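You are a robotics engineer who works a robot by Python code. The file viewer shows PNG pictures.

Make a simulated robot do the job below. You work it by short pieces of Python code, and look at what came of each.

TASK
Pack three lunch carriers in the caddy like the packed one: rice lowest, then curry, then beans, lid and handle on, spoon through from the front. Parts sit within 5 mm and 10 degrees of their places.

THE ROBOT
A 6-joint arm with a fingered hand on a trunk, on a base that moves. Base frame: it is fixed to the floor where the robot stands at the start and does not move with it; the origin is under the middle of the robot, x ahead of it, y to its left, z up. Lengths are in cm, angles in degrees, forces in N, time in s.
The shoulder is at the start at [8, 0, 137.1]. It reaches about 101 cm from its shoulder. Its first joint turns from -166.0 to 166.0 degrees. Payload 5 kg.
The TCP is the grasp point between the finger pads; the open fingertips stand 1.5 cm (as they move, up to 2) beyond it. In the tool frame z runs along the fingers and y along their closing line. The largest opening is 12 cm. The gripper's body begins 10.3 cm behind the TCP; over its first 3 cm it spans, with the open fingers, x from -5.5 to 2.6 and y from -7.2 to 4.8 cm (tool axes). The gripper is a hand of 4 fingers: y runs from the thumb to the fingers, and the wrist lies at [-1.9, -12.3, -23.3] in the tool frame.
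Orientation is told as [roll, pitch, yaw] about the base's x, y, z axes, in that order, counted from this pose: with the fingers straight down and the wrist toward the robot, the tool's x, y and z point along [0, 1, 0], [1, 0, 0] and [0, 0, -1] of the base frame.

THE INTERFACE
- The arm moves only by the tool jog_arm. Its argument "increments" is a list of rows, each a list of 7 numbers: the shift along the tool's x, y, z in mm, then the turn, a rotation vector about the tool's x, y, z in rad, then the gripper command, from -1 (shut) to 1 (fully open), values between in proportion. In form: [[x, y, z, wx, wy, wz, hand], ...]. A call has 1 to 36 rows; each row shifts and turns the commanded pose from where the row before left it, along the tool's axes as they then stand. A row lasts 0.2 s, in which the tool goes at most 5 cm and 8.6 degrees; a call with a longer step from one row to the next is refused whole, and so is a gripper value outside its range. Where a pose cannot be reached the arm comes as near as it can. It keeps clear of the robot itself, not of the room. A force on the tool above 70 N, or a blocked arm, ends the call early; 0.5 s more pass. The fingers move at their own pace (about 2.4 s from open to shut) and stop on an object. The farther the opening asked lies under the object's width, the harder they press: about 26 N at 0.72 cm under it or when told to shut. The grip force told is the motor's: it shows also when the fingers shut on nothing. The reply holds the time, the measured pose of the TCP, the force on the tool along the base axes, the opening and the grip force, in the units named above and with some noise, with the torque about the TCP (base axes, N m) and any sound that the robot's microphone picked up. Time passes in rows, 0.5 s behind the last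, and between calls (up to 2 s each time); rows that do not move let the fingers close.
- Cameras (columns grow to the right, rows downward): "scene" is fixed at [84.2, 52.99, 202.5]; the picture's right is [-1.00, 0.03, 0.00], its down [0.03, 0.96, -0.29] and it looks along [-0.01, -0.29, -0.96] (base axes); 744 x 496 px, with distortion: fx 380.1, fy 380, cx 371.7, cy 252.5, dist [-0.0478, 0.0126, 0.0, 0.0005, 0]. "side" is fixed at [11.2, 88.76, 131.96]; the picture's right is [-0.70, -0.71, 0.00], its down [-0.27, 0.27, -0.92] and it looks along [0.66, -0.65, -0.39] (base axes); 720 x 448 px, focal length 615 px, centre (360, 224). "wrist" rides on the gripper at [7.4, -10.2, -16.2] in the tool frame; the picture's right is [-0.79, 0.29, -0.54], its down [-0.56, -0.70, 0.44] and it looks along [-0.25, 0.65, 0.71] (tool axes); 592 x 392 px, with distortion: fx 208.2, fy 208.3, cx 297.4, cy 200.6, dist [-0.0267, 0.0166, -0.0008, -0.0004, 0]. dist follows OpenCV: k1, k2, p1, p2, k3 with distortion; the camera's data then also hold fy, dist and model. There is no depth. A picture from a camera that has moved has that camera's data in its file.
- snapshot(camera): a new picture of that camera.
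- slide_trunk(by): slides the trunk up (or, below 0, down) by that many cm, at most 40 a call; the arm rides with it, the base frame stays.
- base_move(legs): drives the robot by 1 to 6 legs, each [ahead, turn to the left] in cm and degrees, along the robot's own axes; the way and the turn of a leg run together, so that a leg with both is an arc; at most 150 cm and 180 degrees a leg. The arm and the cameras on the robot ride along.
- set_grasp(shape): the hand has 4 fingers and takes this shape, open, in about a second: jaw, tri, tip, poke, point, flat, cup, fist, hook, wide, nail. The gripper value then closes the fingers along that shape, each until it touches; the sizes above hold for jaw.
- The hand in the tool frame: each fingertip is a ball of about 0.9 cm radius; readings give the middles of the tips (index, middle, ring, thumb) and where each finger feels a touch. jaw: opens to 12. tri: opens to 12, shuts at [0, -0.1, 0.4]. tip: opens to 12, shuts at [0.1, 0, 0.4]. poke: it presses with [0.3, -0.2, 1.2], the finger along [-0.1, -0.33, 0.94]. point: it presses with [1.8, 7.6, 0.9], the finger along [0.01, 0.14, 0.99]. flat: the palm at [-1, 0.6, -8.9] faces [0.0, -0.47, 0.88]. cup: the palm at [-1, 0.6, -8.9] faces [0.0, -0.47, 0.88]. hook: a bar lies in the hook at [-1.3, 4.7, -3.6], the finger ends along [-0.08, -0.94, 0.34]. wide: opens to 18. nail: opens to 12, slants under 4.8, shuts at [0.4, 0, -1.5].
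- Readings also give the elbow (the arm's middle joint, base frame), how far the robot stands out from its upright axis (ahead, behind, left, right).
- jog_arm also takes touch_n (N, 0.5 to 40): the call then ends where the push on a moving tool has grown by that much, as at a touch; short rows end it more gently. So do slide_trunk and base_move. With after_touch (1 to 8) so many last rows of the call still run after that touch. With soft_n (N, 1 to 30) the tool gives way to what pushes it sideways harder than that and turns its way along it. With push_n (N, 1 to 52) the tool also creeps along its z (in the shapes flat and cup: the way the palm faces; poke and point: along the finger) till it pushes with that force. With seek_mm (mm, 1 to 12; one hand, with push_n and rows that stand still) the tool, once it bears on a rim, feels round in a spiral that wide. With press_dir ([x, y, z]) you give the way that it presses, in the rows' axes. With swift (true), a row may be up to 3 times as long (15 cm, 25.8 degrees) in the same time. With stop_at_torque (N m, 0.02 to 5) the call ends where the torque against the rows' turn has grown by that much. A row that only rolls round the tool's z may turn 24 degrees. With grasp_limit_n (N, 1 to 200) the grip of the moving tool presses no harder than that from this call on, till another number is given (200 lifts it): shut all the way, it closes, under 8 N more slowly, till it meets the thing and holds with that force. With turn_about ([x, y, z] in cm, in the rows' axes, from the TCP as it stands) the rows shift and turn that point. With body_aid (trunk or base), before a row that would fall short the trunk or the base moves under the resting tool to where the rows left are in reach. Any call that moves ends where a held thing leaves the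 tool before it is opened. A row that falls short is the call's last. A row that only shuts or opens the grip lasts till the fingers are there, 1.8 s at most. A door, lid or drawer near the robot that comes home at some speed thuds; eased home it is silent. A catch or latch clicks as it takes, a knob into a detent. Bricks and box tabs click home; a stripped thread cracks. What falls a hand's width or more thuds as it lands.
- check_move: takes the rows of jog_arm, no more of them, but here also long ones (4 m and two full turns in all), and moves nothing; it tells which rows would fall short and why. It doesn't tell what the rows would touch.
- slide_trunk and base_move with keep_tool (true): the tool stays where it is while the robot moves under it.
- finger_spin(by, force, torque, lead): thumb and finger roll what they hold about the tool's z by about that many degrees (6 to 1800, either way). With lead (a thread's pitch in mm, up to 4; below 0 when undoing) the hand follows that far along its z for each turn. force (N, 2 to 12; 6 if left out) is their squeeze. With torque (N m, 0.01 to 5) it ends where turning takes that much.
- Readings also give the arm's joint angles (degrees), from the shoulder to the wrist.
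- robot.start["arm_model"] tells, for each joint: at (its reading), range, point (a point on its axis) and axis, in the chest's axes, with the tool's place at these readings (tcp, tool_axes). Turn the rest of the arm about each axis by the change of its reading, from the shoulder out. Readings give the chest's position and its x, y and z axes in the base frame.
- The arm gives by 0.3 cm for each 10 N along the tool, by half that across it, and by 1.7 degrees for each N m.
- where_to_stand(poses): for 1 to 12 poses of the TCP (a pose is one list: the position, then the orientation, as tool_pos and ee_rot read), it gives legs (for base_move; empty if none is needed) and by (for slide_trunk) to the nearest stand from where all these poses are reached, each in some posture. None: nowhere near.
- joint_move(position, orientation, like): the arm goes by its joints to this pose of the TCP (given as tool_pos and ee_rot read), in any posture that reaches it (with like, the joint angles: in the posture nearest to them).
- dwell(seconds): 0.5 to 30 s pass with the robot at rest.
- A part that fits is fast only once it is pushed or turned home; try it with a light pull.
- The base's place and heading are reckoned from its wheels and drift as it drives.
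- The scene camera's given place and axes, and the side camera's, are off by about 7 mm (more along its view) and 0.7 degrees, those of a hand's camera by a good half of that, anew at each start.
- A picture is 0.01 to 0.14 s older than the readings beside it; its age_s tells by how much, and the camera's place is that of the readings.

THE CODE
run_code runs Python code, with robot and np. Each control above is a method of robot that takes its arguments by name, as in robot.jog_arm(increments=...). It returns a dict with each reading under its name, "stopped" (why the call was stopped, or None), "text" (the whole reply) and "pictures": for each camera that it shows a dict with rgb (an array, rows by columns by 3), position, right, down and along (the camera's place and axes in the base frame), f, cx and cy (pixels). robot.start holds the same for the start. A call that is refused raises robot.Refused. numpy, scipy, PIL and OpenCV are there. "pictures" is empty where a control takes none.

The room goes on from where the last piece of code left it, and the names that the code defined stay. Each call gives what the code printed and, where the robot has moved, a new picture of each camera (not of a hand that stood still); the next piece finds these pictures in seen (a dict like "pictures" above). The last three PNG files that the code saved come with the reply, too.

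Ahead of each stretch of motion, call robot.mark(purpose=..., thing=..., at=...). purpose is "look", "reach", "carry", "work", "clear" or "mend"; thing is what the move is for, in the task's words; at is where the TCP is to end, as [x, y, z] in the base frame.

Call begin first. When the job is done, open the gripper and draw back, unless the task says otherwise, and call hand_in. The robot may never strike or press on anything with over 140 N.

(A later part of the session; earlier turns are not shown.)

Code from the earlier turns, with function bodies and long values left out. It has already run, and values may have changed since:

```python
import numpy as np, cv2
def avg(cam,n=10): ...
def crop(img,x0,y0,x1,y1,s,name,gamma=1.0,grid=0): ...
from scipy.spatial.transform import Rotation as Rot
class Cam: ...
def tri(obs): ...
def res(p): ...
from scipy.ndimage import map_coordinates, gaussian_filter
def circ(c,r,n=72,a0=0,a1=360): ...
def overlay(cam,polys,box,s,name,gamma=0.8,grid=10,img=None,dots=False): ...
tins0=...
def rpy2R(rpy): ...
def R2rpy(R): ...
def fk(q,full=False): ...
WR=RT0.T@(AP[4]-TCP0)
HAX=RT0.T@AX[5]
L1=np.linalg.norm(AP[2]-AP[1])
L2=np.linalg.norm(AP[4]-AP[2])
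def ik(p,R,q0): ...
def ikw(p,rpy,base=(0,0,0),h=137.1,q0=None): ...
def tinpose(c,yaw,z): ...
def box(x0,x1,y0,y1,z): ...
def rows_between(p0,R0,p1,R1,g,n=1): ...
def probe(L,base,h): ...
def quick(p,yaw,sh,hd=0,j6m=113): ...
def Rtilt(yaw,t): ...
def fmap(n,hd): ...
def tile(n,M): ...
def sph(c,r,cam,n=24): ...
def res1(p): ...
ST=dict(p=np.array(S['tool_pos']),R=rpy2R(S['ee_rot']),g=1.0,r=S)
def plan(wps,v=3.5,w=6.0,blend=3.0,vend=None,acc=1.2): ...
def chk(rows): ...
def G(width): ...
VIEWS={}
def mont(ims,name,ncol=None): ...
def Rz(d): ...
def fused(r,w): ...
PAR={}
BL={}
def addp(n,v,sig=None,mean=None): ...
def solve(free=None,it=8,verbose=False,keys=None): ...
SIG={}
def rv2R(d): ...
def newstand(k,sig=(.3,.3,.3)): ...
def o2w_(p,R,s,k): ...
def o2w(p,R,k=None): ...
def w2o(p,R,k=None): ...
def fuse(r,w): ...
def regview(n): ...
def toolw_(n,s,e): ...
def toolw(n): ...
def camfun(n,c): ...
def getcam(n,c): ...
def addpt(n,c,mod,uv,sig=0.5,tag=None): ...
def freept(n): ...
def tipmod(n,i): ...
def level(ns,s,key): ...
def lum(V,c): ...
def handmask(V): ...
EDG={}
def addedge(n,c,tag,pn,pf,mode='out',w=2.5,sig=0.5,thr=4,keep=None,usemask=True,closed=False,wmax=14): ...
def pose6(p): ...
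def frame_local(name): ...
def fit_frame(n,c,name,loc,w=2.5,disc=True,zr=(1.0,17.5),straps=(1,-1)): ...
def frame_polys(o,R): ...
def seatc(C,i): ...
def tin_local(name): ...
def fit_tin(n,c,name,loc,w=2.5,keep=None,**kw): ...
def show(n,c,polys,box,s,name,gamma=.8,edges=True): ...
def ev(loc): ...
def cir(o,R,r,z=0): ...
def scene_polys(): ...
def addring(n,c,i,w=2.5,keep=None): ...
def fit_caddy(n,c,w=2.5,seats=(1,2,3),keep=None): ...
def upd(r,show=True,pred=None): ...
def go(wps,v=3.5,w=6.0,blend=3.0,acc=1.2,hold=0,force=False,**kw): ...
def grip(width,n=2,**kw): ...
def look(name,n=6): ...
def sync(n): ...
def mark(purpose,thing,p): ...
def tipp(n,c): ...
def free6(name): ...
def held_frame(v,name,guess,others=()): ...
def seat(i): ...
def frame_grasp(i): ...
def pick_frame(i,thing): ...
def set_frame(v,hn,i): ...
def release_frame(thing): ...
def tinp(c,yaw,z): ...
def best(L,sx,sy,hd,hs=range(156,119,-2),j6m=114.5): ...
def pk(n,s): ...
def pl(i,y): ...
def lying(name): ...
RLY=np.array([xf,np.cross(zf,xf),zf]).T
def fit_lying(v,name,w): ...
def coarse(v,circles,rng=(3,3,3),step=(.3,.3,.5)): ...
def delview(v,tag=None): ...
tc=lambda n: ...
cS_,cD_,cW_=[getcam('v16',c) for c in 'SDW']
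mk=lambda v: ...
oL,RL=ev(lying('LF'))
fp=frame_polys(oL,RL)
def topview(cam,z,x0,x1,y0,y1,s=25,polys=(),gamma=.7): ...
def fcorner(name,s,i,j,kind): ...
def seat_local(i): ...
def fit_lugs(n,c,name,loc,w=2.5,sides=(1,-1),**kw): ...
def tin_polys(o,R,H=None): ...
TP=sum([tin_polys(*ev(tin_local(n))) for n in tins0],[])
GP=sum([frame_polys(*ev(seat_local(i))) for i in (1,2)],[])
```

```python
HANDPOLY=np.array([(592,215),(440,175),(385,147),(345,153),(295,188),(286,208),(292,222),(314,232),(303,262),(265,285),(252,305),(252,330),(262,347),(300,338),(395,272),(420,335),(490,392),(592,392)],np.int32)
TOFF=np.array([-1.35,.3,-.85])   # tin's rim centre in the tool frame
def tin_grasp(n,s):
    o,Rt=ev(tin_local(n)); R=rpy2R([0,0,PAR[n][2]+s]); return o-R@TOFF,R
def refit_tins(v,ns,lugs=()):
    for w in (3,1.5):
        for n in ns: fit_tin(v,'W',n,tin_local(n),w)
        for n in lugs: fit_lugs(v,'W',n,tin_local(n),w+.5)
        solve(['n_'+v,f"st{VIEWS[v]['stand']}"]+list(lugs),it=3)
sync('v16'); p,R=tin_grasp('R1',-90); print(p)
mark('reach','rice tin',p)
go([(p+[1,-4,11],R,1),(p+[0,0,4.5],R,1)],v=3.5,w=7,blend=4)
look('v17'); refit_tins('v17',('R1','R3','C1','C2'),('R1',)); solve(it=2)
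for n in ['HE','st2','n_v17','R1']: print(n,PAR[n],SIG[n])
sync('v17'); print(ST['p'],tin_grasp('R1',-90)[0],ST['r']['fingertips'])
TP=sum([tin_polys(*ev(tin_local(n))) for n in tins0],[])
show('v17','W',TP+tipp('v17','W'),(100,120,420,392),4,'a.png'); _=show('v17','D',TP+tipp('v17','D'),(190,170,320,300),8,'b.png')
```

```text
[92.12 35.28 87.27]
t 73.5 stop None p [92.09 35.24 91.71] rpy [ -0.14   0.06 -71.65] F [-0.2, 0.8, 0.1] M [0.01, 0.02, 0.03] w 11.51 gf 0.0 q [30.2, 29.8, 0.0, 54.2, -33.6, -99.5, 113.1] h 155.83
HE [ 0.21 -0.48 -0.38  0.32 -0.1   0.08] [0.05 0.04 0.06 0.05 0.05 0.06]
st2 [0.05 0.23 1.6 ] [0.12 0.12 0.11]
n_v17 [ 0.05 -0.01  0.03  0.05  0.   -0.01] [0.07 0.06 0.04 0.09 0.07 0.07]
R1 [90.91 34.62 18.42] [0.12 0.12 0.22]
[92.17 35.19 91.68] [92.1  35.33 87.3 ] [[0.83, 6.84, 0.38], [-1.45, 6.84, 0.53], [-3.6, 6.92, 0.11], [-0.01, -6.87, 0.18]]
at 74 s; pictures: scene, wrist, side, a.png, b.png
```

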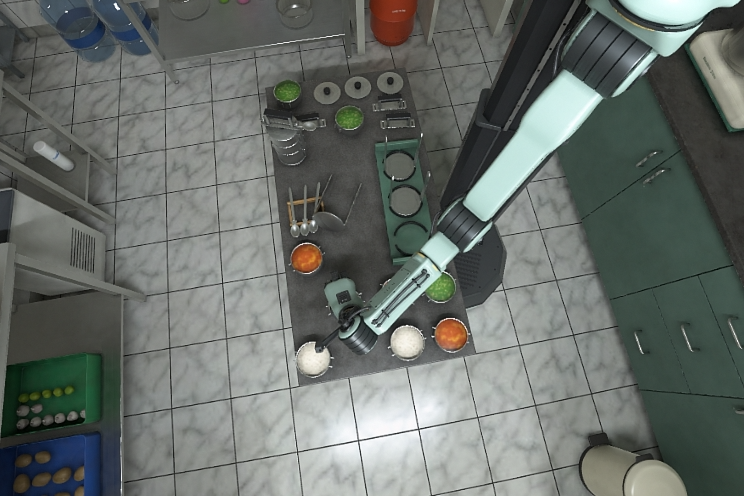

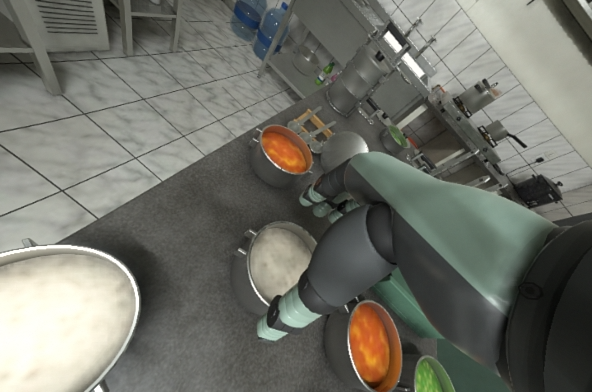

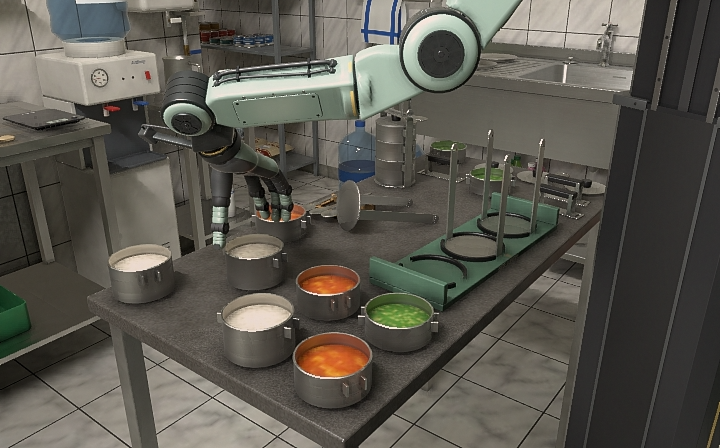

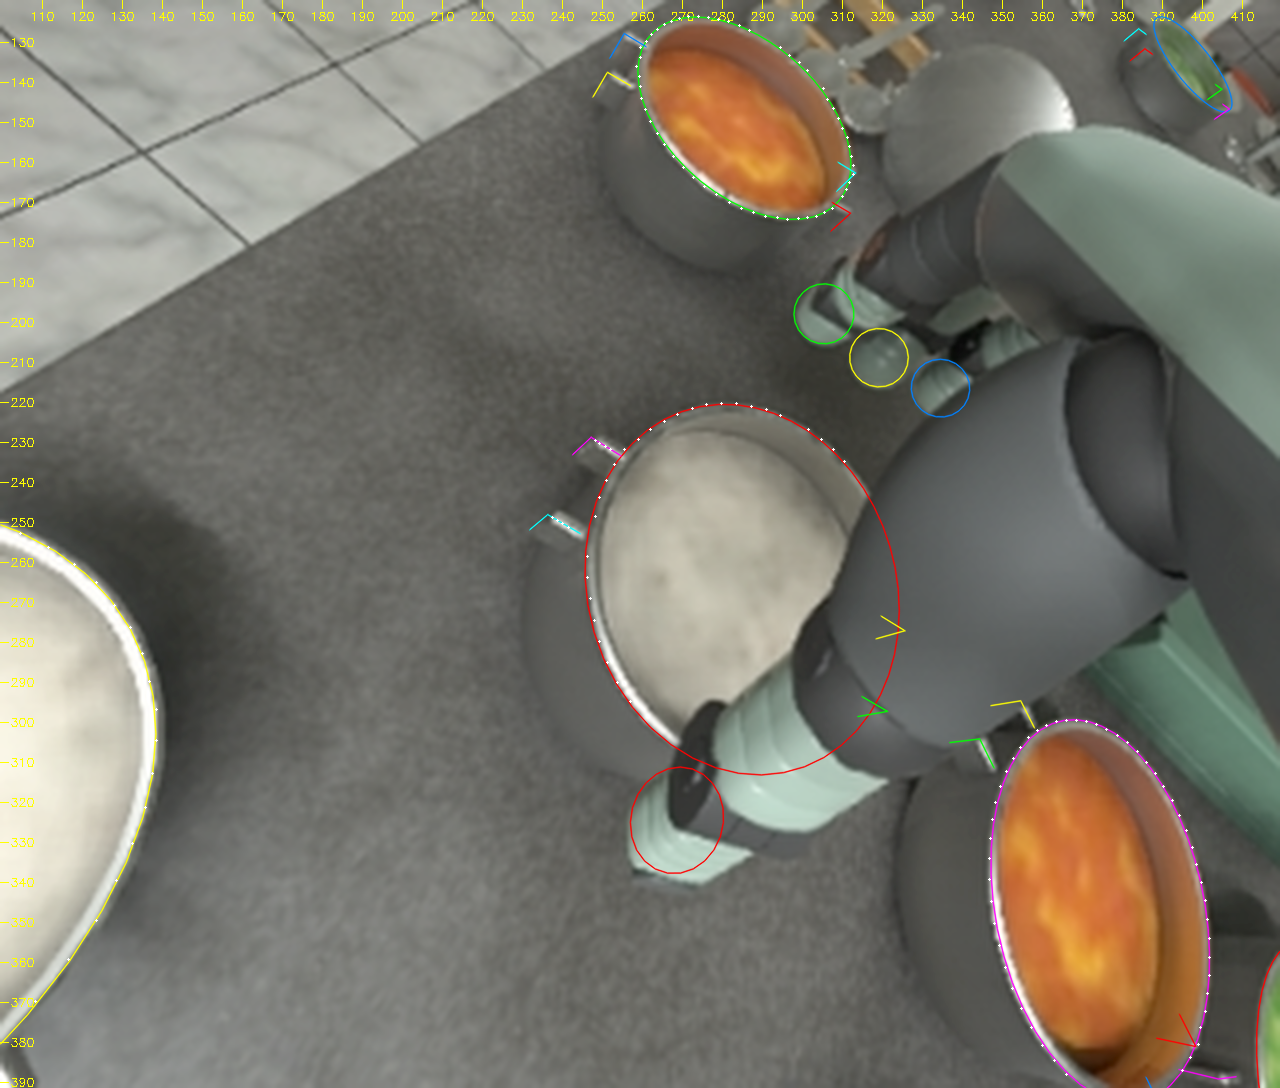

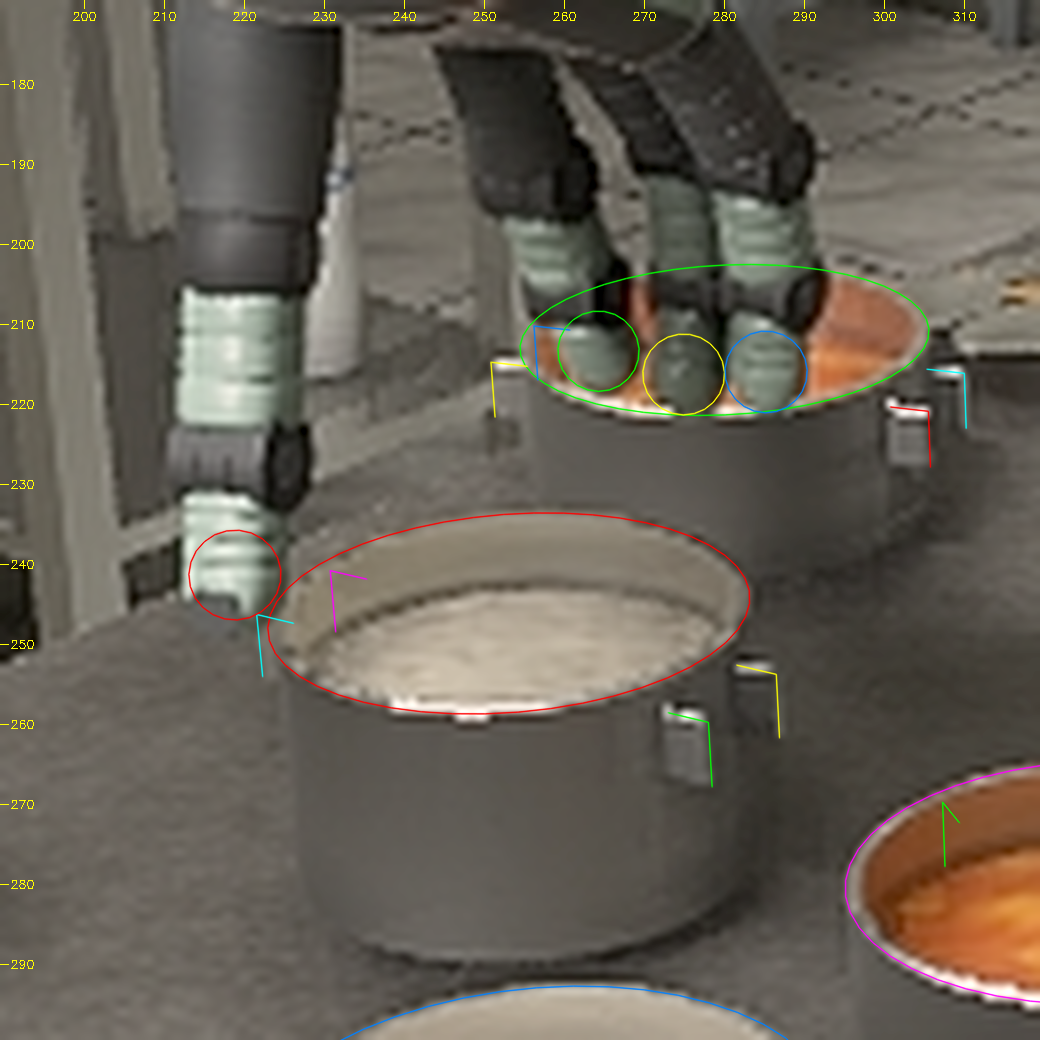

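```python
p,R=tin_grasp('R1',-90)
r=go([(p+[0,0,3],R,1),(p,R,1)],v=1.0,blend=.5,touch_n=3)
assert r['stopped'] is None
r=grip(8.6,3,grasp_limit_n=26)
look('v18')
mont([crop(VIEWS['v18']['D'].img,200,200,300,300,8,None,.7),crop(VIEWS['v18']['W'].img,220,170,380,350,5,None,.7)],'a.png',2)
```

```text
t 75.8 stop None p [92.11 35.36 87.35] rpy [  0.12   0.02 -71.38] F [0.3, -0.4, 0.6] M [-0.02, 0.04, 0.01] w 11.51 gf 0.1 q [29.9, 32.6, 0.0, 41.7, -33.4, -90.9, 118.6] h 155.83
t 77.4 stop None p [92.15 35.36 87.41] rpy [  0.21   0.09 -71.28] F [0.4, 0.4, 0.6] M [0.11, 0.01, 0.04] w 9.37 gf 26.2 q [30.0, 32.5, 0.0, 42.0, -33.4, -91.0, 118.4] h 155.83
    mean force: [0.13, 0.31, 0.36] | touch: [[0.65, 4.73, 0.58], [-1.61, 5.22, 0.56], [-3.42, 4.64, 0.03], [-0.15, -4.65, 0.51]]
   tips [[0.76, 5.24, 0.47], [-1.54, 5.79, 0.51], [-3.57, 5.24, -0.03], [0.08, -5.28, 0.37]]
at 77 s; pictures: scene, wrist, side, a.png
```

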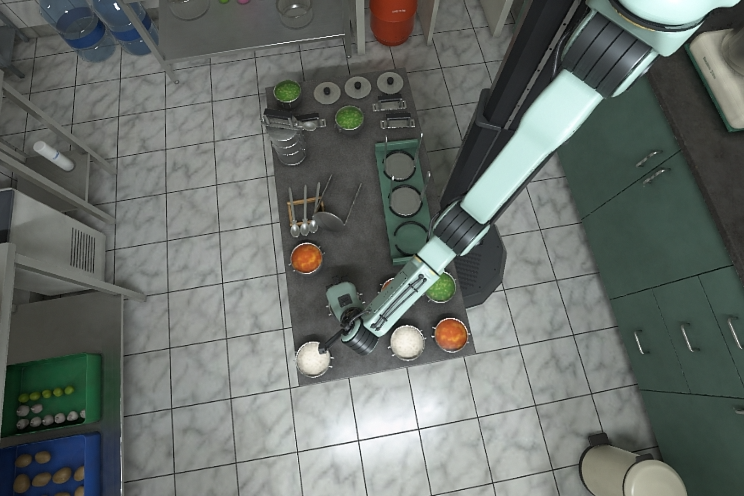

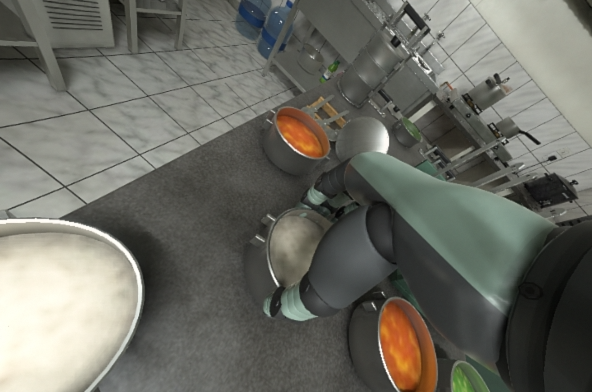

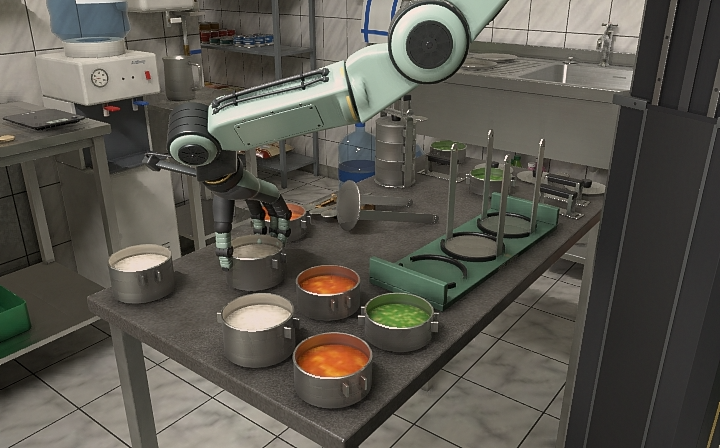

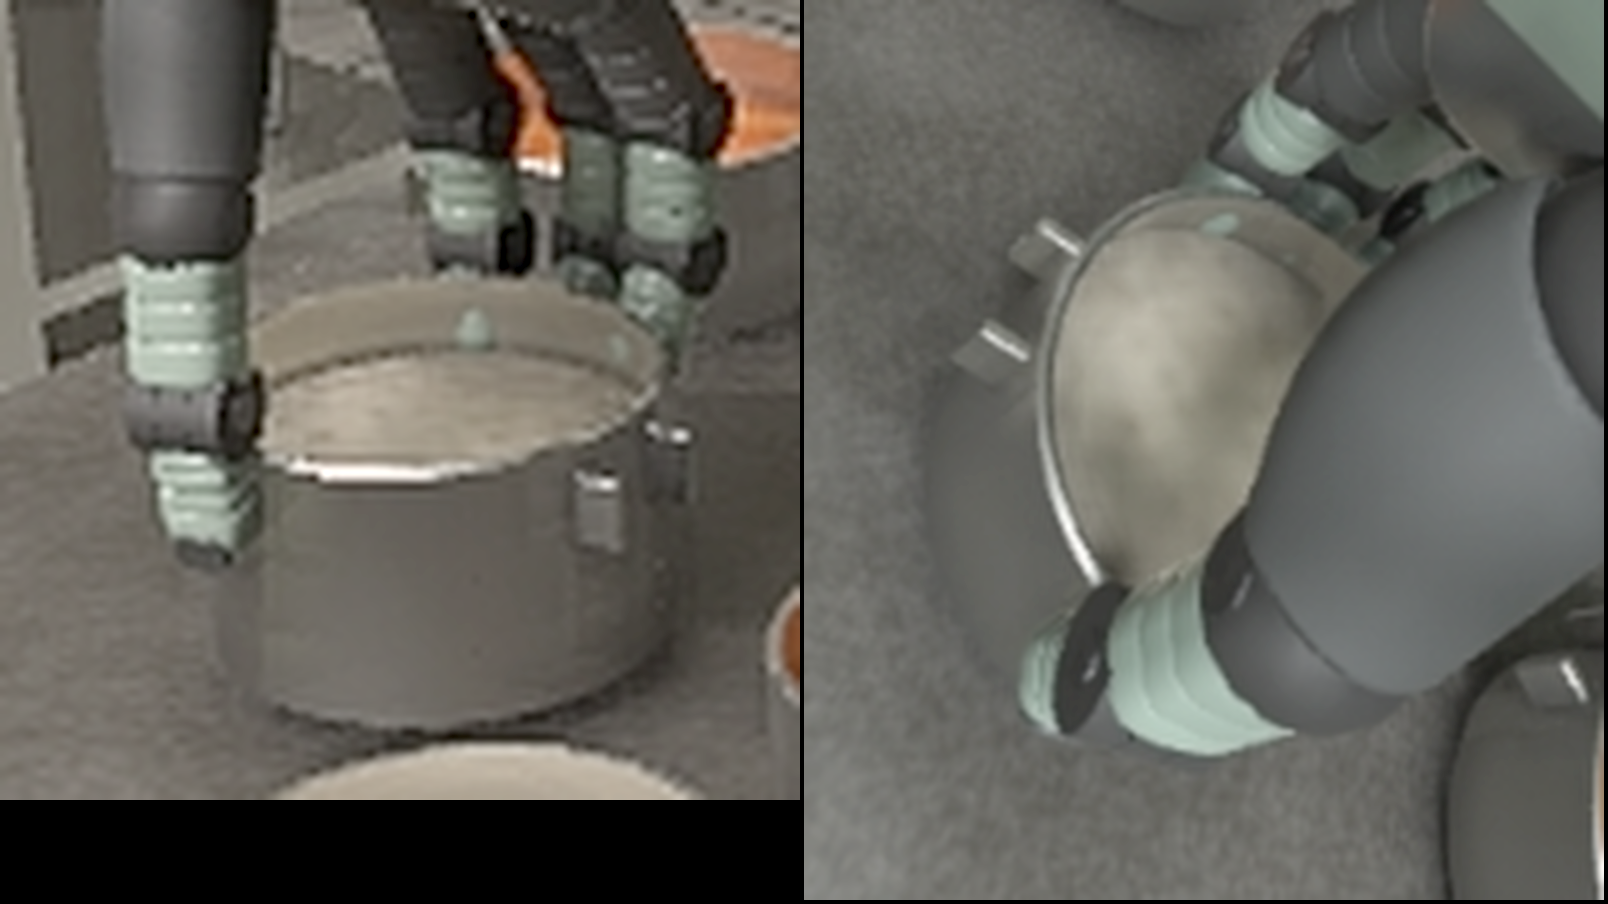

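```python
HH=dict(R=6.25,C=4.9,B=4.3)
def ztop(): return PAR['zs'][0]+PAR['FD'][5]
def over_seat(i,kind,s,gap=.8):
    g=PAR[f'G{i}']; R=rpy2R([0,0,g[2]+s]); return np.array([g[0],g[1],ztop()+gap+HH[kind]])-R@TOFF,R
sync('v18'); p0=ST['p'].copy(); p,R=over_seat(1,'R',-90)
mark('carry','rice tin',[p[0],p[1],89.0])
go([(p0+[0,0,4],None,None),([86,16,106],-78,None),([80,-6,111],R,None),(p+[0,0,1.5],R,None),(p,R,None)],v=3.2,blend=3,acc=.6,hold=2)
look('v19'); print(ST['r']['fingertips'])
```

```text
Traceback (most recent call last):
  File "code45", line 8, in <module>
    go([(p0+[0,0,4],None,None),([86,16,106],-78,None),([80,-6,111],R,None),(p+[0,0,1.5],R,None),(p,R,None)],v=3.2,blend=3,acc=.6,hold=2)
    ~~^^^^^^^^^^^^^^^^^^^^^^^^^^^^^^^^^^^^^^^^^^^^^^^^^^^^^^^^^^^^^^^^^^^^^^^^^^^^^^^^^^^^^^^^^^^^^^^^^^^^^^^^^^^^^^^^^^^^^^^^^^^^^^^^^^
  File "code21", line 48, in go
    if not c.startswith('every row') and not force: raise RuntimeError(c)
                                                    ^^^^^^^^^^^^^^^^^^^^^
RuntimeError: would fall short: row 9, 10, 11, 12, 14 (row 9: joint 5 at its end (1 is at the shoulder); short by 2.2 cm and 1.0 degrees; another posture of the arm reaches the last pose; with body_aid the robot looks for a place from which the rows are in reach)
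at 77 s; pictures: scene, wrist, side
```

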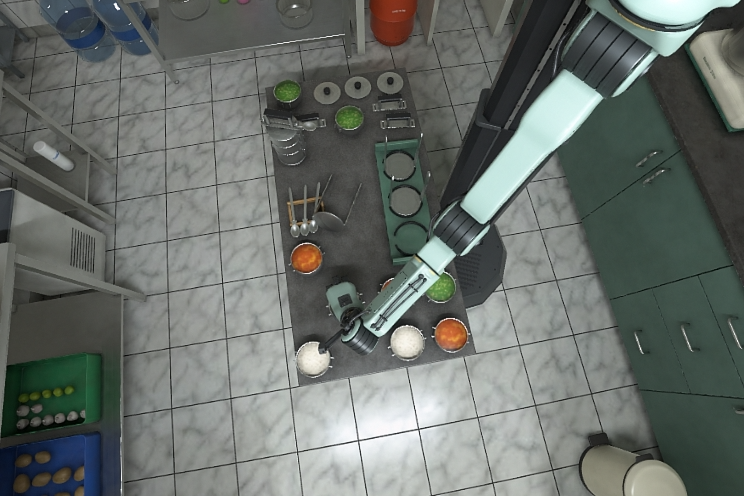

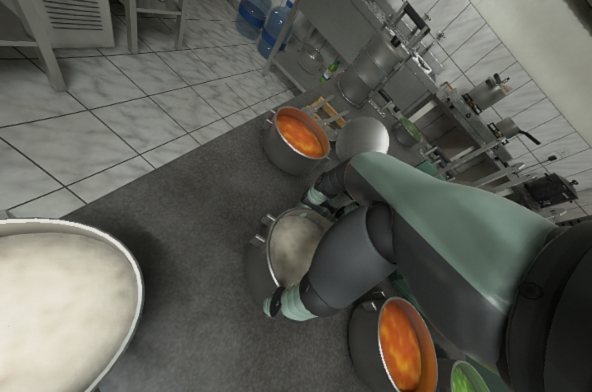

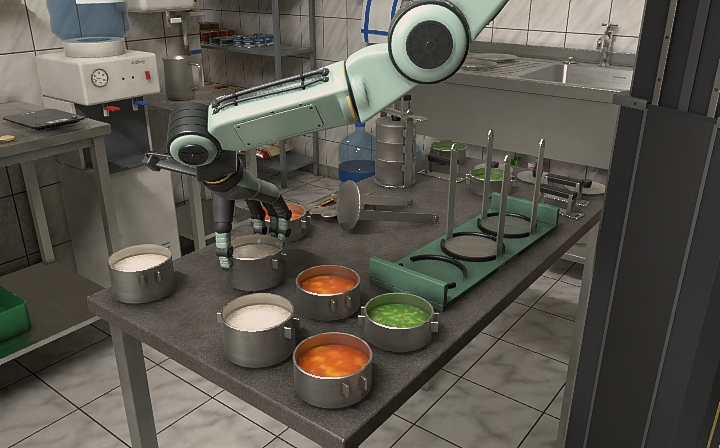

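```python
from scipy.spatial import cKDTree
def hand_spheres(wd=12):
    t=wd/2+.9; d=(6.9-t)
    Sx=[('tip',(.8,t,.5),.9),('tip',(-1.4,t,.5),.9),('tip',(-3.6,t,0),.9),('tip',(0,-t,.3),.9),
    ('fing',(1.05,t-.5,-1.3),1.),('fing',(1.1,5.1-.3*d,-4),1.1),('fing',(1.4,4.4-.15*d,-6.6),1.1),('fing',(-1.3,t+.7,-1.4),1.),('fing',(-1.3,7.6-.45*d,-4.8),1.1),('fing',(-1.3,5.8-.2*d,-7.5),1.1),('fing',(-3.8,t,-1.7),1.),('fing',(-4.1,6.3-.4*d,-4.5),1.1),('fing',(-4.3,5-.2*d,-7),1.1),
    ('thumb',(.25,-t+.6,-1.9),1.15),('thumb',(.5,-5.2+.5*d,-5.8),1.35),('thumb',(.7,-4.2+.25*d,-8.5),1.7),('thumb',(.8,-3.2,-11.2),1.8)]
    for x in (1.3,-1.5,-4.3):
        for y,z,r in ((3.4,-9.8,1.4),(.8,-11.3,1.5),(-1.8,-12.8,1.6)): Sx.append(('palm',(x,y,z),r))
    Sx+=[('palm',(-1.7,-4.5,-14),3.4),('flange',(-1.94,-7.3,-16.6),4.1),('flange',(-1.94,-9.5,-19.6),4.0),('cam',(7.85,-11,-17.6),2.2),('cam',(4.5,-9.5,-17.8),.8)]
    return Sx
OB={}
def ob_frame(o,R): return np.array([o+R@[s*5.39,y,z] for s in(1,-1) for y in(-.9,0,.9) for z in np.linspace(.5,19.6 if y==0 else 18.9,20)]+list(o+circ([0,0,.4],5.2,24)@R.T))
def ob_cyl(c,r,z0,z1): return np.vstack([circ([c[0],c[1],z],r,24) for z in np.linspace(z0,z1,max(2,int((z1-z0)/1.2)+1))]+[circ([c[0],c[1],z1],r*k,12) for k in(.3,.65)])
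def ob_line(a,b,n=12): return np.linspace(a,b,n)
def ob_tin(n): o,R=ev(tin_local(n)); return np.vstack([ob_cyl(o,5.07,82,o[2])]+[ob_line(o+R@[s*5.85,j*1.3,-.8],o+R@[s*5.85,j*1.3,-2.3],2) for s in(1,-1) for j in(1,-1)])
for n in tins0: OB[n]=ob_tin(n)
for i in(1,2): OB[f'G{i}']=ob_frame(*ev(seat_local(i)))
OB['LF']=np.vstack([ob_frame(oL,RL),oL+circ([0,0,.4],2.6,10)@RL.T])
pc=np.array([109.1,-21.5,0]); OB['packed']=np.vstack([ob_cyl(pc,5.2,82,97),ob_frame(np.r_[pc[:2],81.65],Rz(-12)),ob_line([104.8,-21.6,104.3],[113,-23.4,104.3]),ob_line([105.2,-19.6,104.3],[113.4,-21.4,104.3]),ob_cyl([99.8,-19.5],2.0,99.5,100.2)])
OB['walls']=np.vstack([ob_line(np.r_[PAR[f'w{i}+'][:2],z]+d,np.r_[PAR[f'w{i}-'][:2],z]+d,16) for i,s in((1,1),(2,-1)) for z in(84,85.5,86.9) for d in(np.zeros(3),np.array([-.1,1,0])*s)])
OB['spoons']=np.array([[x,y,84.1] for x in np.arange(99,109.1,1) for y in np.arange(-8,11.1,1)])
OB['lids']=np.vstack([ob_cyl(PAR[f'k{i}'],1.2,82.5,84.3) for i in(1,2,3)])
OB['handles']=np.vstack([ob_line([66.5,-31.8,86.6],[74.7,-31.7,86.6]),ob_line([69,-40,86.6],[77.3,-39.5,86.6]),ob_line([99,-33,86.6],[107.3,-32.3,86.6])])
def shoulder(dh=0):
    r=ST['r']; CA=np.array(r['chest axes']).T; c,Rc=o2w(np.array(r['chest position'])+CA@[8,0,0],CA); return c+[0,0,dh],np.degrees(np.arctan2(Rc[1,0],Rc[0,0]))
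def arm(p,R,sh):
    w=p+R@WR-sh; d=np.linalg.norm(w); r=np.hypot(w[0],w[1]); u=np.array([w[0]/r,w[1]/r,0]); dd=min(d,L1+L2-.01)
    al=np.arctan2(r,-w[2])-np.arccos((L1**2+dd*dd-L2**2)/(2*L1*dd)); e=L1*(np.sin(al)*u-np.cos(al)*np.array([0,0,1])); f=(w-e)/L2
    ax=np.cross(f,R@HAX); j6=np.degrees(np.arccos(np.clip(f@(R@HAX),-1,1))); return e+sh,w+sh,ax/np.linalg.norm(ax),j6,d,np.degrees(al),np.cross(u,[0,0,1])
def clearance(tr,wd=12,held=None,skip=(),sh=None,lim=3.0,verbose=True):
    sh=shoulder()[0] if sh is None else sh; HS=hand_spheres(wd); out={}; J=[];Dd=[];Al=[]
    trees={k:cKDTree(v) for k,v in OB.items() if k not in skip}
    for i,(p,R) in enumerate(tr):
        e,w,ax,j6,d,al,ea=arm(p,R,sh); J.append(j6); Dd.append(d); Al.append(al)
        Sx=[(n,p+R@c,r) for n,c,r in HS]+[('wrist',w+ax*k,4.3) for k in(-2.8,0,2.8)]+[('fore',e+(w-e)*k,5) for k in np.linspace(.1,.85,8)]+[('elbow',e+ea*k,6.3) for k in(-3,3)]
        if held is not None: Sx+=[('held',p+R@c,0) for c in held]
        C=np.array([s[1] for s in Sx]); rr=np.array([s[2] for s in Sx])
        ds={k:t.query(C)[0]-rr for k,t in trees.items()}; ds['table']=np.where((C[:,0]>59.3-.12*C[:,1]-rr)&(np.abs(C[:,1])<62),C[:,2]-81.9-rr,99)
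        for k,dv in ds.items():
            for j in np.where(dv<lim)[0]:
                key=(Sx[j][0],k)
                if key not in out or dv[j]<out[key][0]: out[key]=(round(float(dv[j]),1),i)
    if verbose: print(f'rows {len(tr)} j6 max {max(J):.0f} (row {np.argmax(J)}) reach max {max(Dd):.1f} al min {min(Al):.0f} |',out)
    return out
def held_tin(kind): return np.vstack([circ([TOFF[0],TOFF[1],TOFF[2]+z],5.05,20) for z in (0,HH[kind]/2,HH[kind])]+[[[TOFF[0],TOFF[1],TOFF[2]+HH[kind]]],circ([TOFF[0],TOFF[1],TOFF[2]+HH[kind]],3,10)])
def dry(wps,wd=12,held=None,skip=(),v=3.5,w=6.,blend=3.,acc=1.2,lim=3.):
    rows,tr=plan(wps,v,w,blend,acc=acc); clearance(tr,wd,held,skip,lim=lim); print('  ',chk(rows)); return tr
print(shoulder()); del OB['R1']
W=[(p0+[0,0,4],None,None),([85.5,18,98.5],-68,None),([84,0,105],-72,None),([81,-9.5,111],-80,None),(p+[0,0,1.3],R,None),(p,R,None)]
_=dry(W,9.4,held_tin('R'),v=3.2,acc=.6)
```

```text
(array([ 44.44,   7.75, 155.83]), np.float64(72.70784609798976))
rows 27 j6 max 106 (row 19) reach max 72.3 al min -4 | {('held', 'table'): (0.5, 0), ('held', 'G2'): (2.1, 16), ('held', 'G1'): (0.9, 26)}
   every row is in reach
at 77 s; pictures: scene, wrist, side
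```

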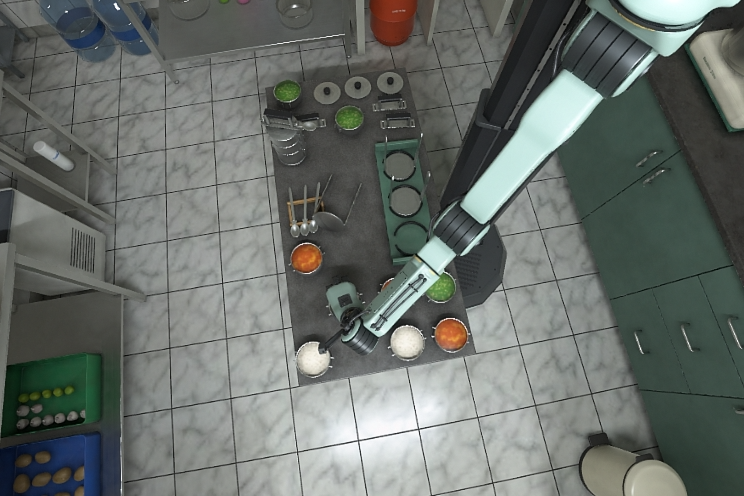

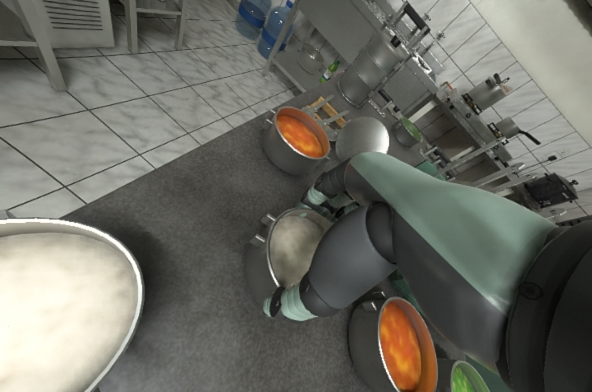

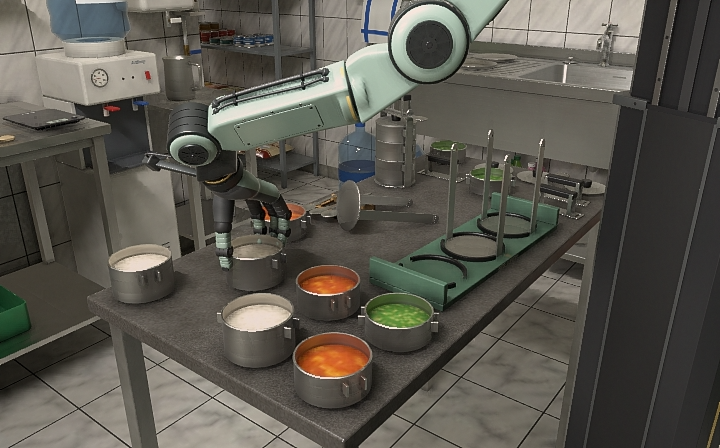

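```python
W=[(p0+[0,0,4],None,None),([86,18,99],-68,None),([85,0,107],-72,None),([81,-10,111.3],-80,None),(p+[0,0,1.5],R,None),(p,R,None)]
dry(W,9.4,held_tin('R'),v=3.2,acc=.6)
go(W,v=3.2,acc=.6,hold=2)
look('v19'); print(ST['r']['fingertips'])
```

```text
rows 27 j6 max 106 (row 19) reach max 72.3 al min -4 | {('held', 'table'): (0.5, 0), ('held', 'G2'): (3.0, 16), ('held', 'G1'): (0.9, 26)}
   every row is in reach
t 83.3 stop None p [ 72.13 -12.88 108.92] rpy [ -0.12  -0.15 -85.31] F [-0.2, -0.3, -3.6] M [-0.02, -0.07, -0.05] w 8.97 gf 14.8 q [91.6, -10.2, 0.0, 136.9, -35.3, -106.5, 49.9] h 155.83
    mean force: [0.24, -0.29, -3.8] | touch: [[0.58, 4.65, 0.67], [-1.54, 5.09, 0.46], [-3.34, 4.65, -0.04], [-0.1, -4.68, 0.41]]
[[0.76, 5.24, 0.47], [-1.37, 5.72, 0.56], [-3.57, 5.24, -0.03], [-0.04, -5.43, 0.41]]
at 83 s; pictures: scene, wrist, side
```

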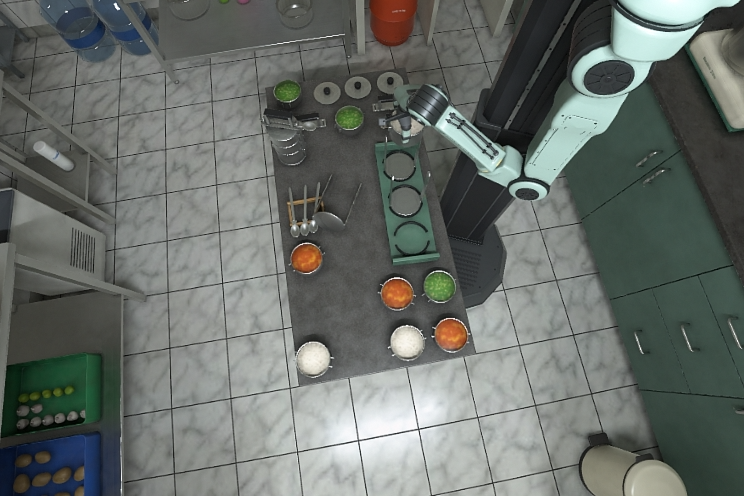

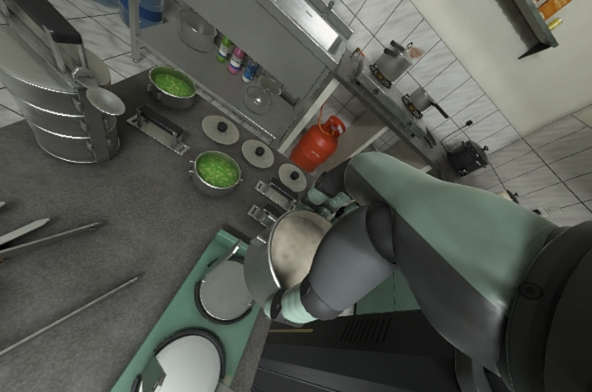

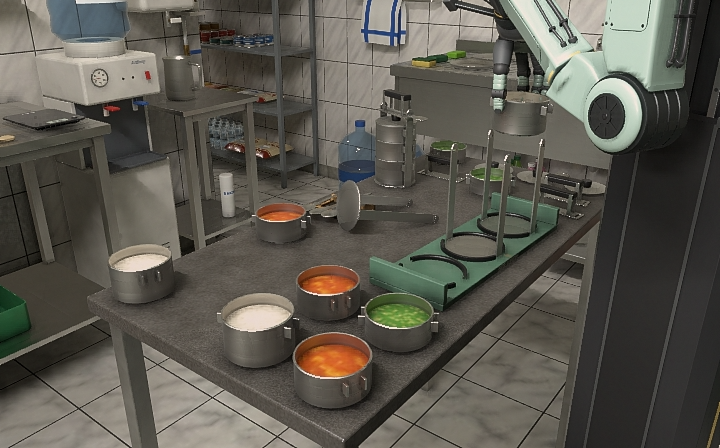

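```python
RT_TIN=np.diag([1,-1,-1.])
def inhand(v,name,R0=RT_TIN):
    ns=[f"st{VIEWS[v]['stand']}",'n_'+v,name]
    def f(s,e,h): p,R=toolw_(v,s,e); return p+R@h[:3],R@rv2R(h[3:])@R0
    return ns,f
addp('TW',[5.0,.75],[.05,.3])   # wall radius, foot + rounding
def fit_wall(n,c,name,loc,H,w=2,sides=(0,1),bottom=True,zr=None):
    pn,lf=loc; k=len(pn); cam=getcam(n,c); o,R=lf(*[PAR[a] for a in pn]); q=R.T@(cam.C-o); a0=np.arctan2(q[1],q[0]); da=np.arccos(5./np.hypot(q[0],q[1]))
    zz=np.linspace(*(zr or (-.5,-H+1.0)),8)
    for e in sides:
        a=a0+(da if e else -da)
        def pf(*p,a=a): o,R=lf(*p[:k]); r=p[k][0]; return o+np.stack([0*zz+r*np.cos(a),0*zz+r*np.sin(a),zz],1)@R.T
        addedge(n,c,f'{name}wall{e}',pn+['TW'],pf,'any',w,thr=3,sig=.6)
    if bottom:
        aa=a0+np.linspace(-da,da,22)*.9
        def pf(*p): o,R=lf(*p[:k]); r=p[k][0]; return o+np.stack([r*np.cos(aa),r*np.sin(aa),0*aa-H+p[k][1]],1)@R.T
        addedge(n,c,f'{name}bot',pn+['TW'],pf,'any',w,thr=3,sig=.6)
def held_fit(v,name,kind,i,others=(),frames=(),dcam=True,guess=None):
    addp(name,np.r_[TOFF,0,0,0] if guess is None else guess,[.4,.4,.25,2.5,2.5,3]); loc=inhand(v,name); st=f"st{VIEWS[v]['stand']}"
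    for w in (3.5,2,1.3):
        fit_tin(v,'W',name,loc,w); fit_lugs(v,'W',name,loc,w+.5,sides=(1,)); fit_wall(v,'W',name,loc,HH[kind],w)
        if dcam: fit_wall(v,'D',name,loc,HH[kind],min(w,2)); fit_tin(v,'D',name,loc,min(w,2))
        for j in (i,)+tuple(frames): fit_frame(v,'W',f'G{j}',seat_local(j),min(w,2),disc=j in EMPTY,zr=(STK[j]+1,18.5))
        for n in others: fit_tin(v,'W',n,tin_local(n),min(w,2))
        solve([name,'n_'+v,st,f'G{i}'],it=3)
    o,R=ev(loc); g=PAR[f'G{i}']; e=Rot.from_matrix(R).as_euler('xyz',degrees=True)
    print('in hand',PAR[name],SIG[name],'n',PAR['n_'+v],st,PAR[st]); print('rim',o,'tilt/yaw',e,'bottom',o-R[:,2]*HH[kind],'frame',g)
    return o,R
EMPTY={1,2,3}; STK={1:0,2:0,3:0}
o,Rt=held_fit('v19','hR1','R',1,('B2','B3'),(2,))
GP=sum([frame_polys(*ev(seat_local(i))) for i in (1,2)],[]); HP=tin_polys(o,Rt,6.25)
show('v19','W',HP+GP,(130,170,360,392),5,'a.png',gamma=.7); show('v19','D',HP+GP,(470,75,570,175),11,'b.png',gamma=.7); _=show('v19','S',HP+GP,(370,90,440,185),11,'c.png',gamma=.7)
```

```text
in hand [-1.68  0.02 -0.75  0.33  1.85  1.05] [0.02 0.03 0.05 0.31 0.25 0.39] n [ 0.11 -0.12  0.01 -0.11 -0.02  0.14] st2 [0.06 0.21 1.62]
rim [ 70.58 -13.17 109.68] tilt/yaw [ 0.08 -1.75  3.8 ] bottom [ 70.77 -13.14 103.43] frame [ 71.13 -13.55   4.54]
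at 83 s; pictures: a.png, b.png, c.png
```

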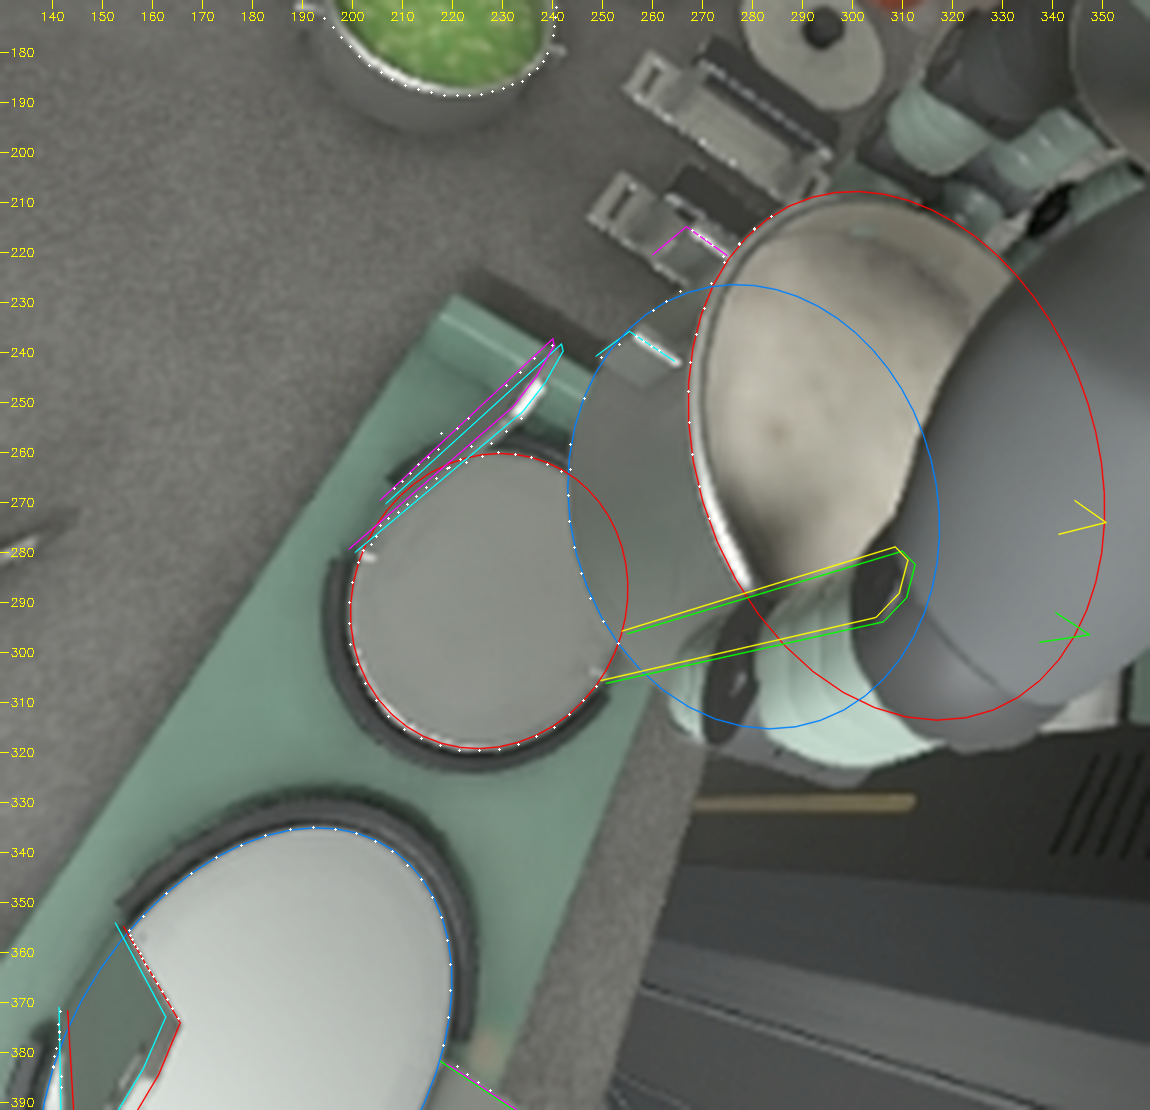

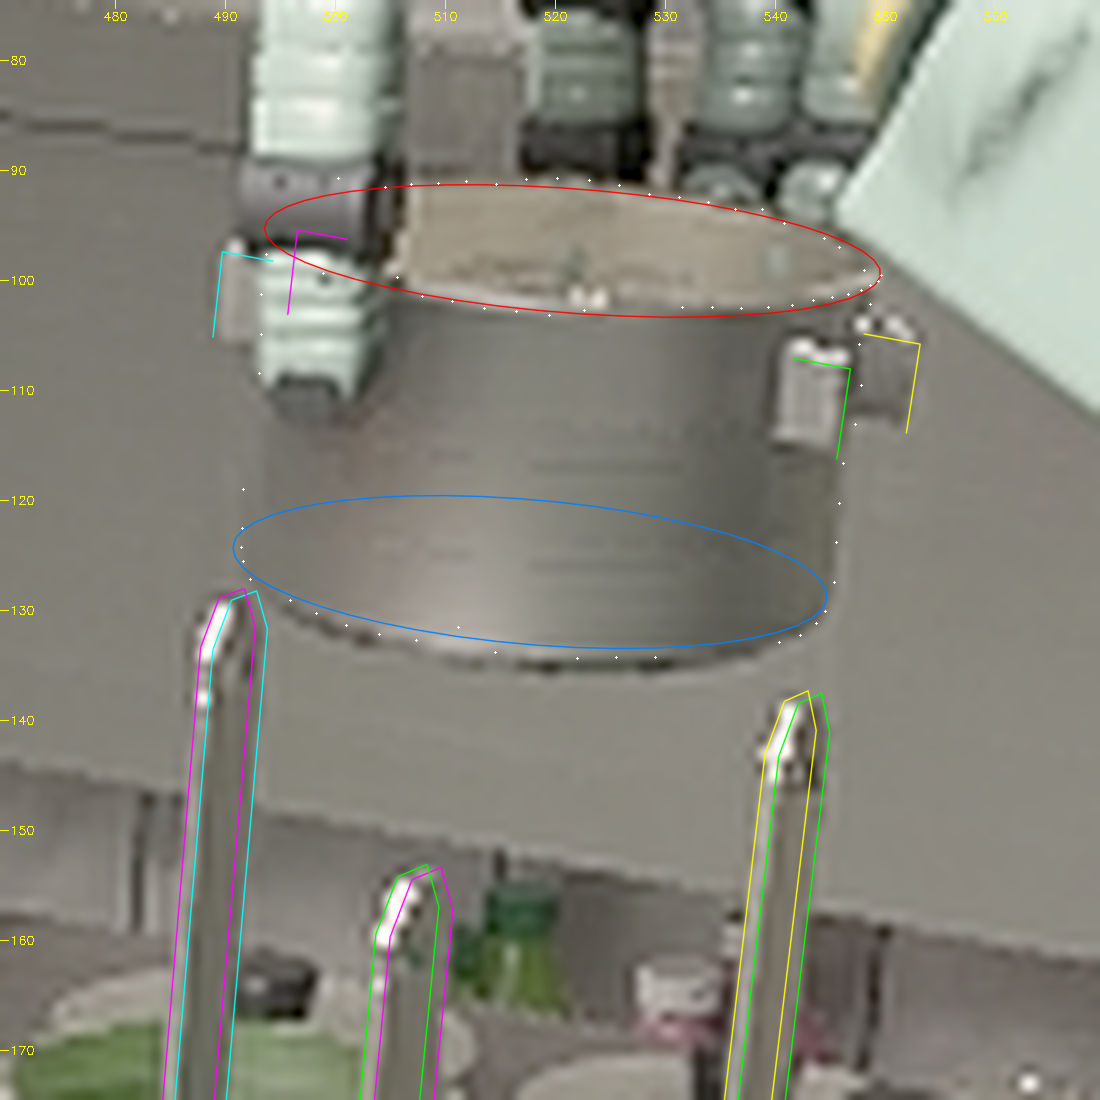

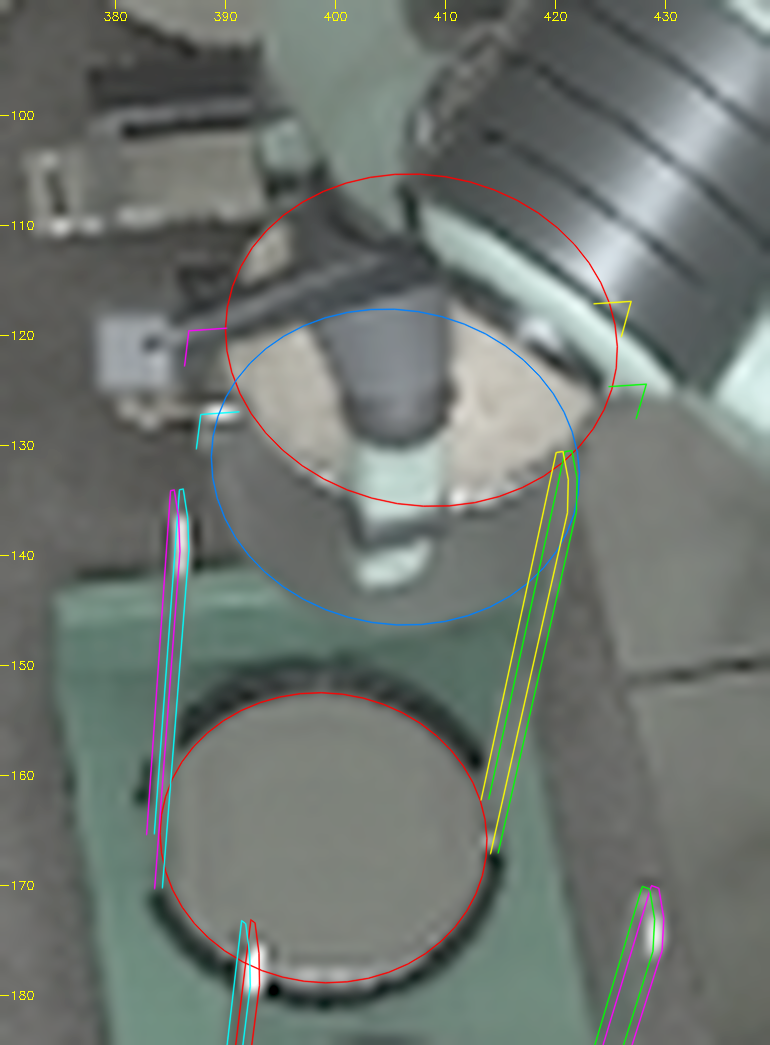

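```python
def align_tin(v,o,Rt,i,kind,tilt_gain=.8):
    """returns pose function of rim height for the tool, with the held tin level and on the frame's axis"""
    sync(v); p0,R0=ST['p'].copy(),ST['R'].copy(); g=PAR[f'G{i}']; e=Rot.from_matrix(Rt).as_euler('xyz',degrees=True)
    dy=(g[2]-e[2]+90)%180-90; n=Rt[:,2]; rv=np.degrees(np.cross(n,[0,0,1]))*tilt_gain
    dR=Rz(dy)@rv2R(rv); m=o-Rt[:,2]*HH[kind]*.5
    return lambda z:(np.array([g[0],g[1],z-HH[kind]*.5])+dR@(p0-m),dR@R0)
Pz=align_tin('v19',o,Rt,1,'R'); z0=o[2]
W=[(*Pz(z0-.1),G(7)),(*Pz(101.5),G(7))]
dry(W+[(*Pz(89.8),G(7))],9.4,held_tin('R'),skip=(),v=1,lim=2.0)
r=go(W,v=.5,blend=.15,touch_n=2.5,hold=0)
look('v20'); print(r['fingertips'])
mont([crop(VIEWS['v20']['D'].img,470,105,570,205,8,None,.7),crop(VIEWS['v20']['W'].img,210,190,340,320,6,None,.7)],'a.png',2)
```

```text
rows 22 j6 max 101 (row 0) reach max 51.4 al min -10 | {('held', 'G1'): (0.1, 21), ('palm', 'G1'): (0.7, 21), ('held', 'walls'): (1.5, 21), ('thumb', 'G1'): (1.9, 21), ('tip', 'walls'): (1.1, 21), ('held', 'table'): (1.6, 21)}
   every row is in reach
t 87.4 stop None p [ 72.7  -13.42 100.7 ] rpy [ -1.42  -0.39 -84.61] F [0.2, 0.0, -3.5] M [-0.01, -0.06, 0.01] w 8.95 gf 25.7 q [91.8, -13.9, 0.0, 125.0, -34.3, -94.0, 57.6] h 155.83
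    touch: [[0.57, 4.65, 0.67], [-1.58, 5.17, 0.57], [-3.31, 4.53, 0.01], [-0.14, -4.6, 0.39]]
[[0.8, 5.15, 0.45], [-1.37, 5.72, 0.56], [-3.48, 5.27, 0.01], [0.03, -5.27, 0.39]]
at 87 s; pictures: scene, wrist, side, a.png
```

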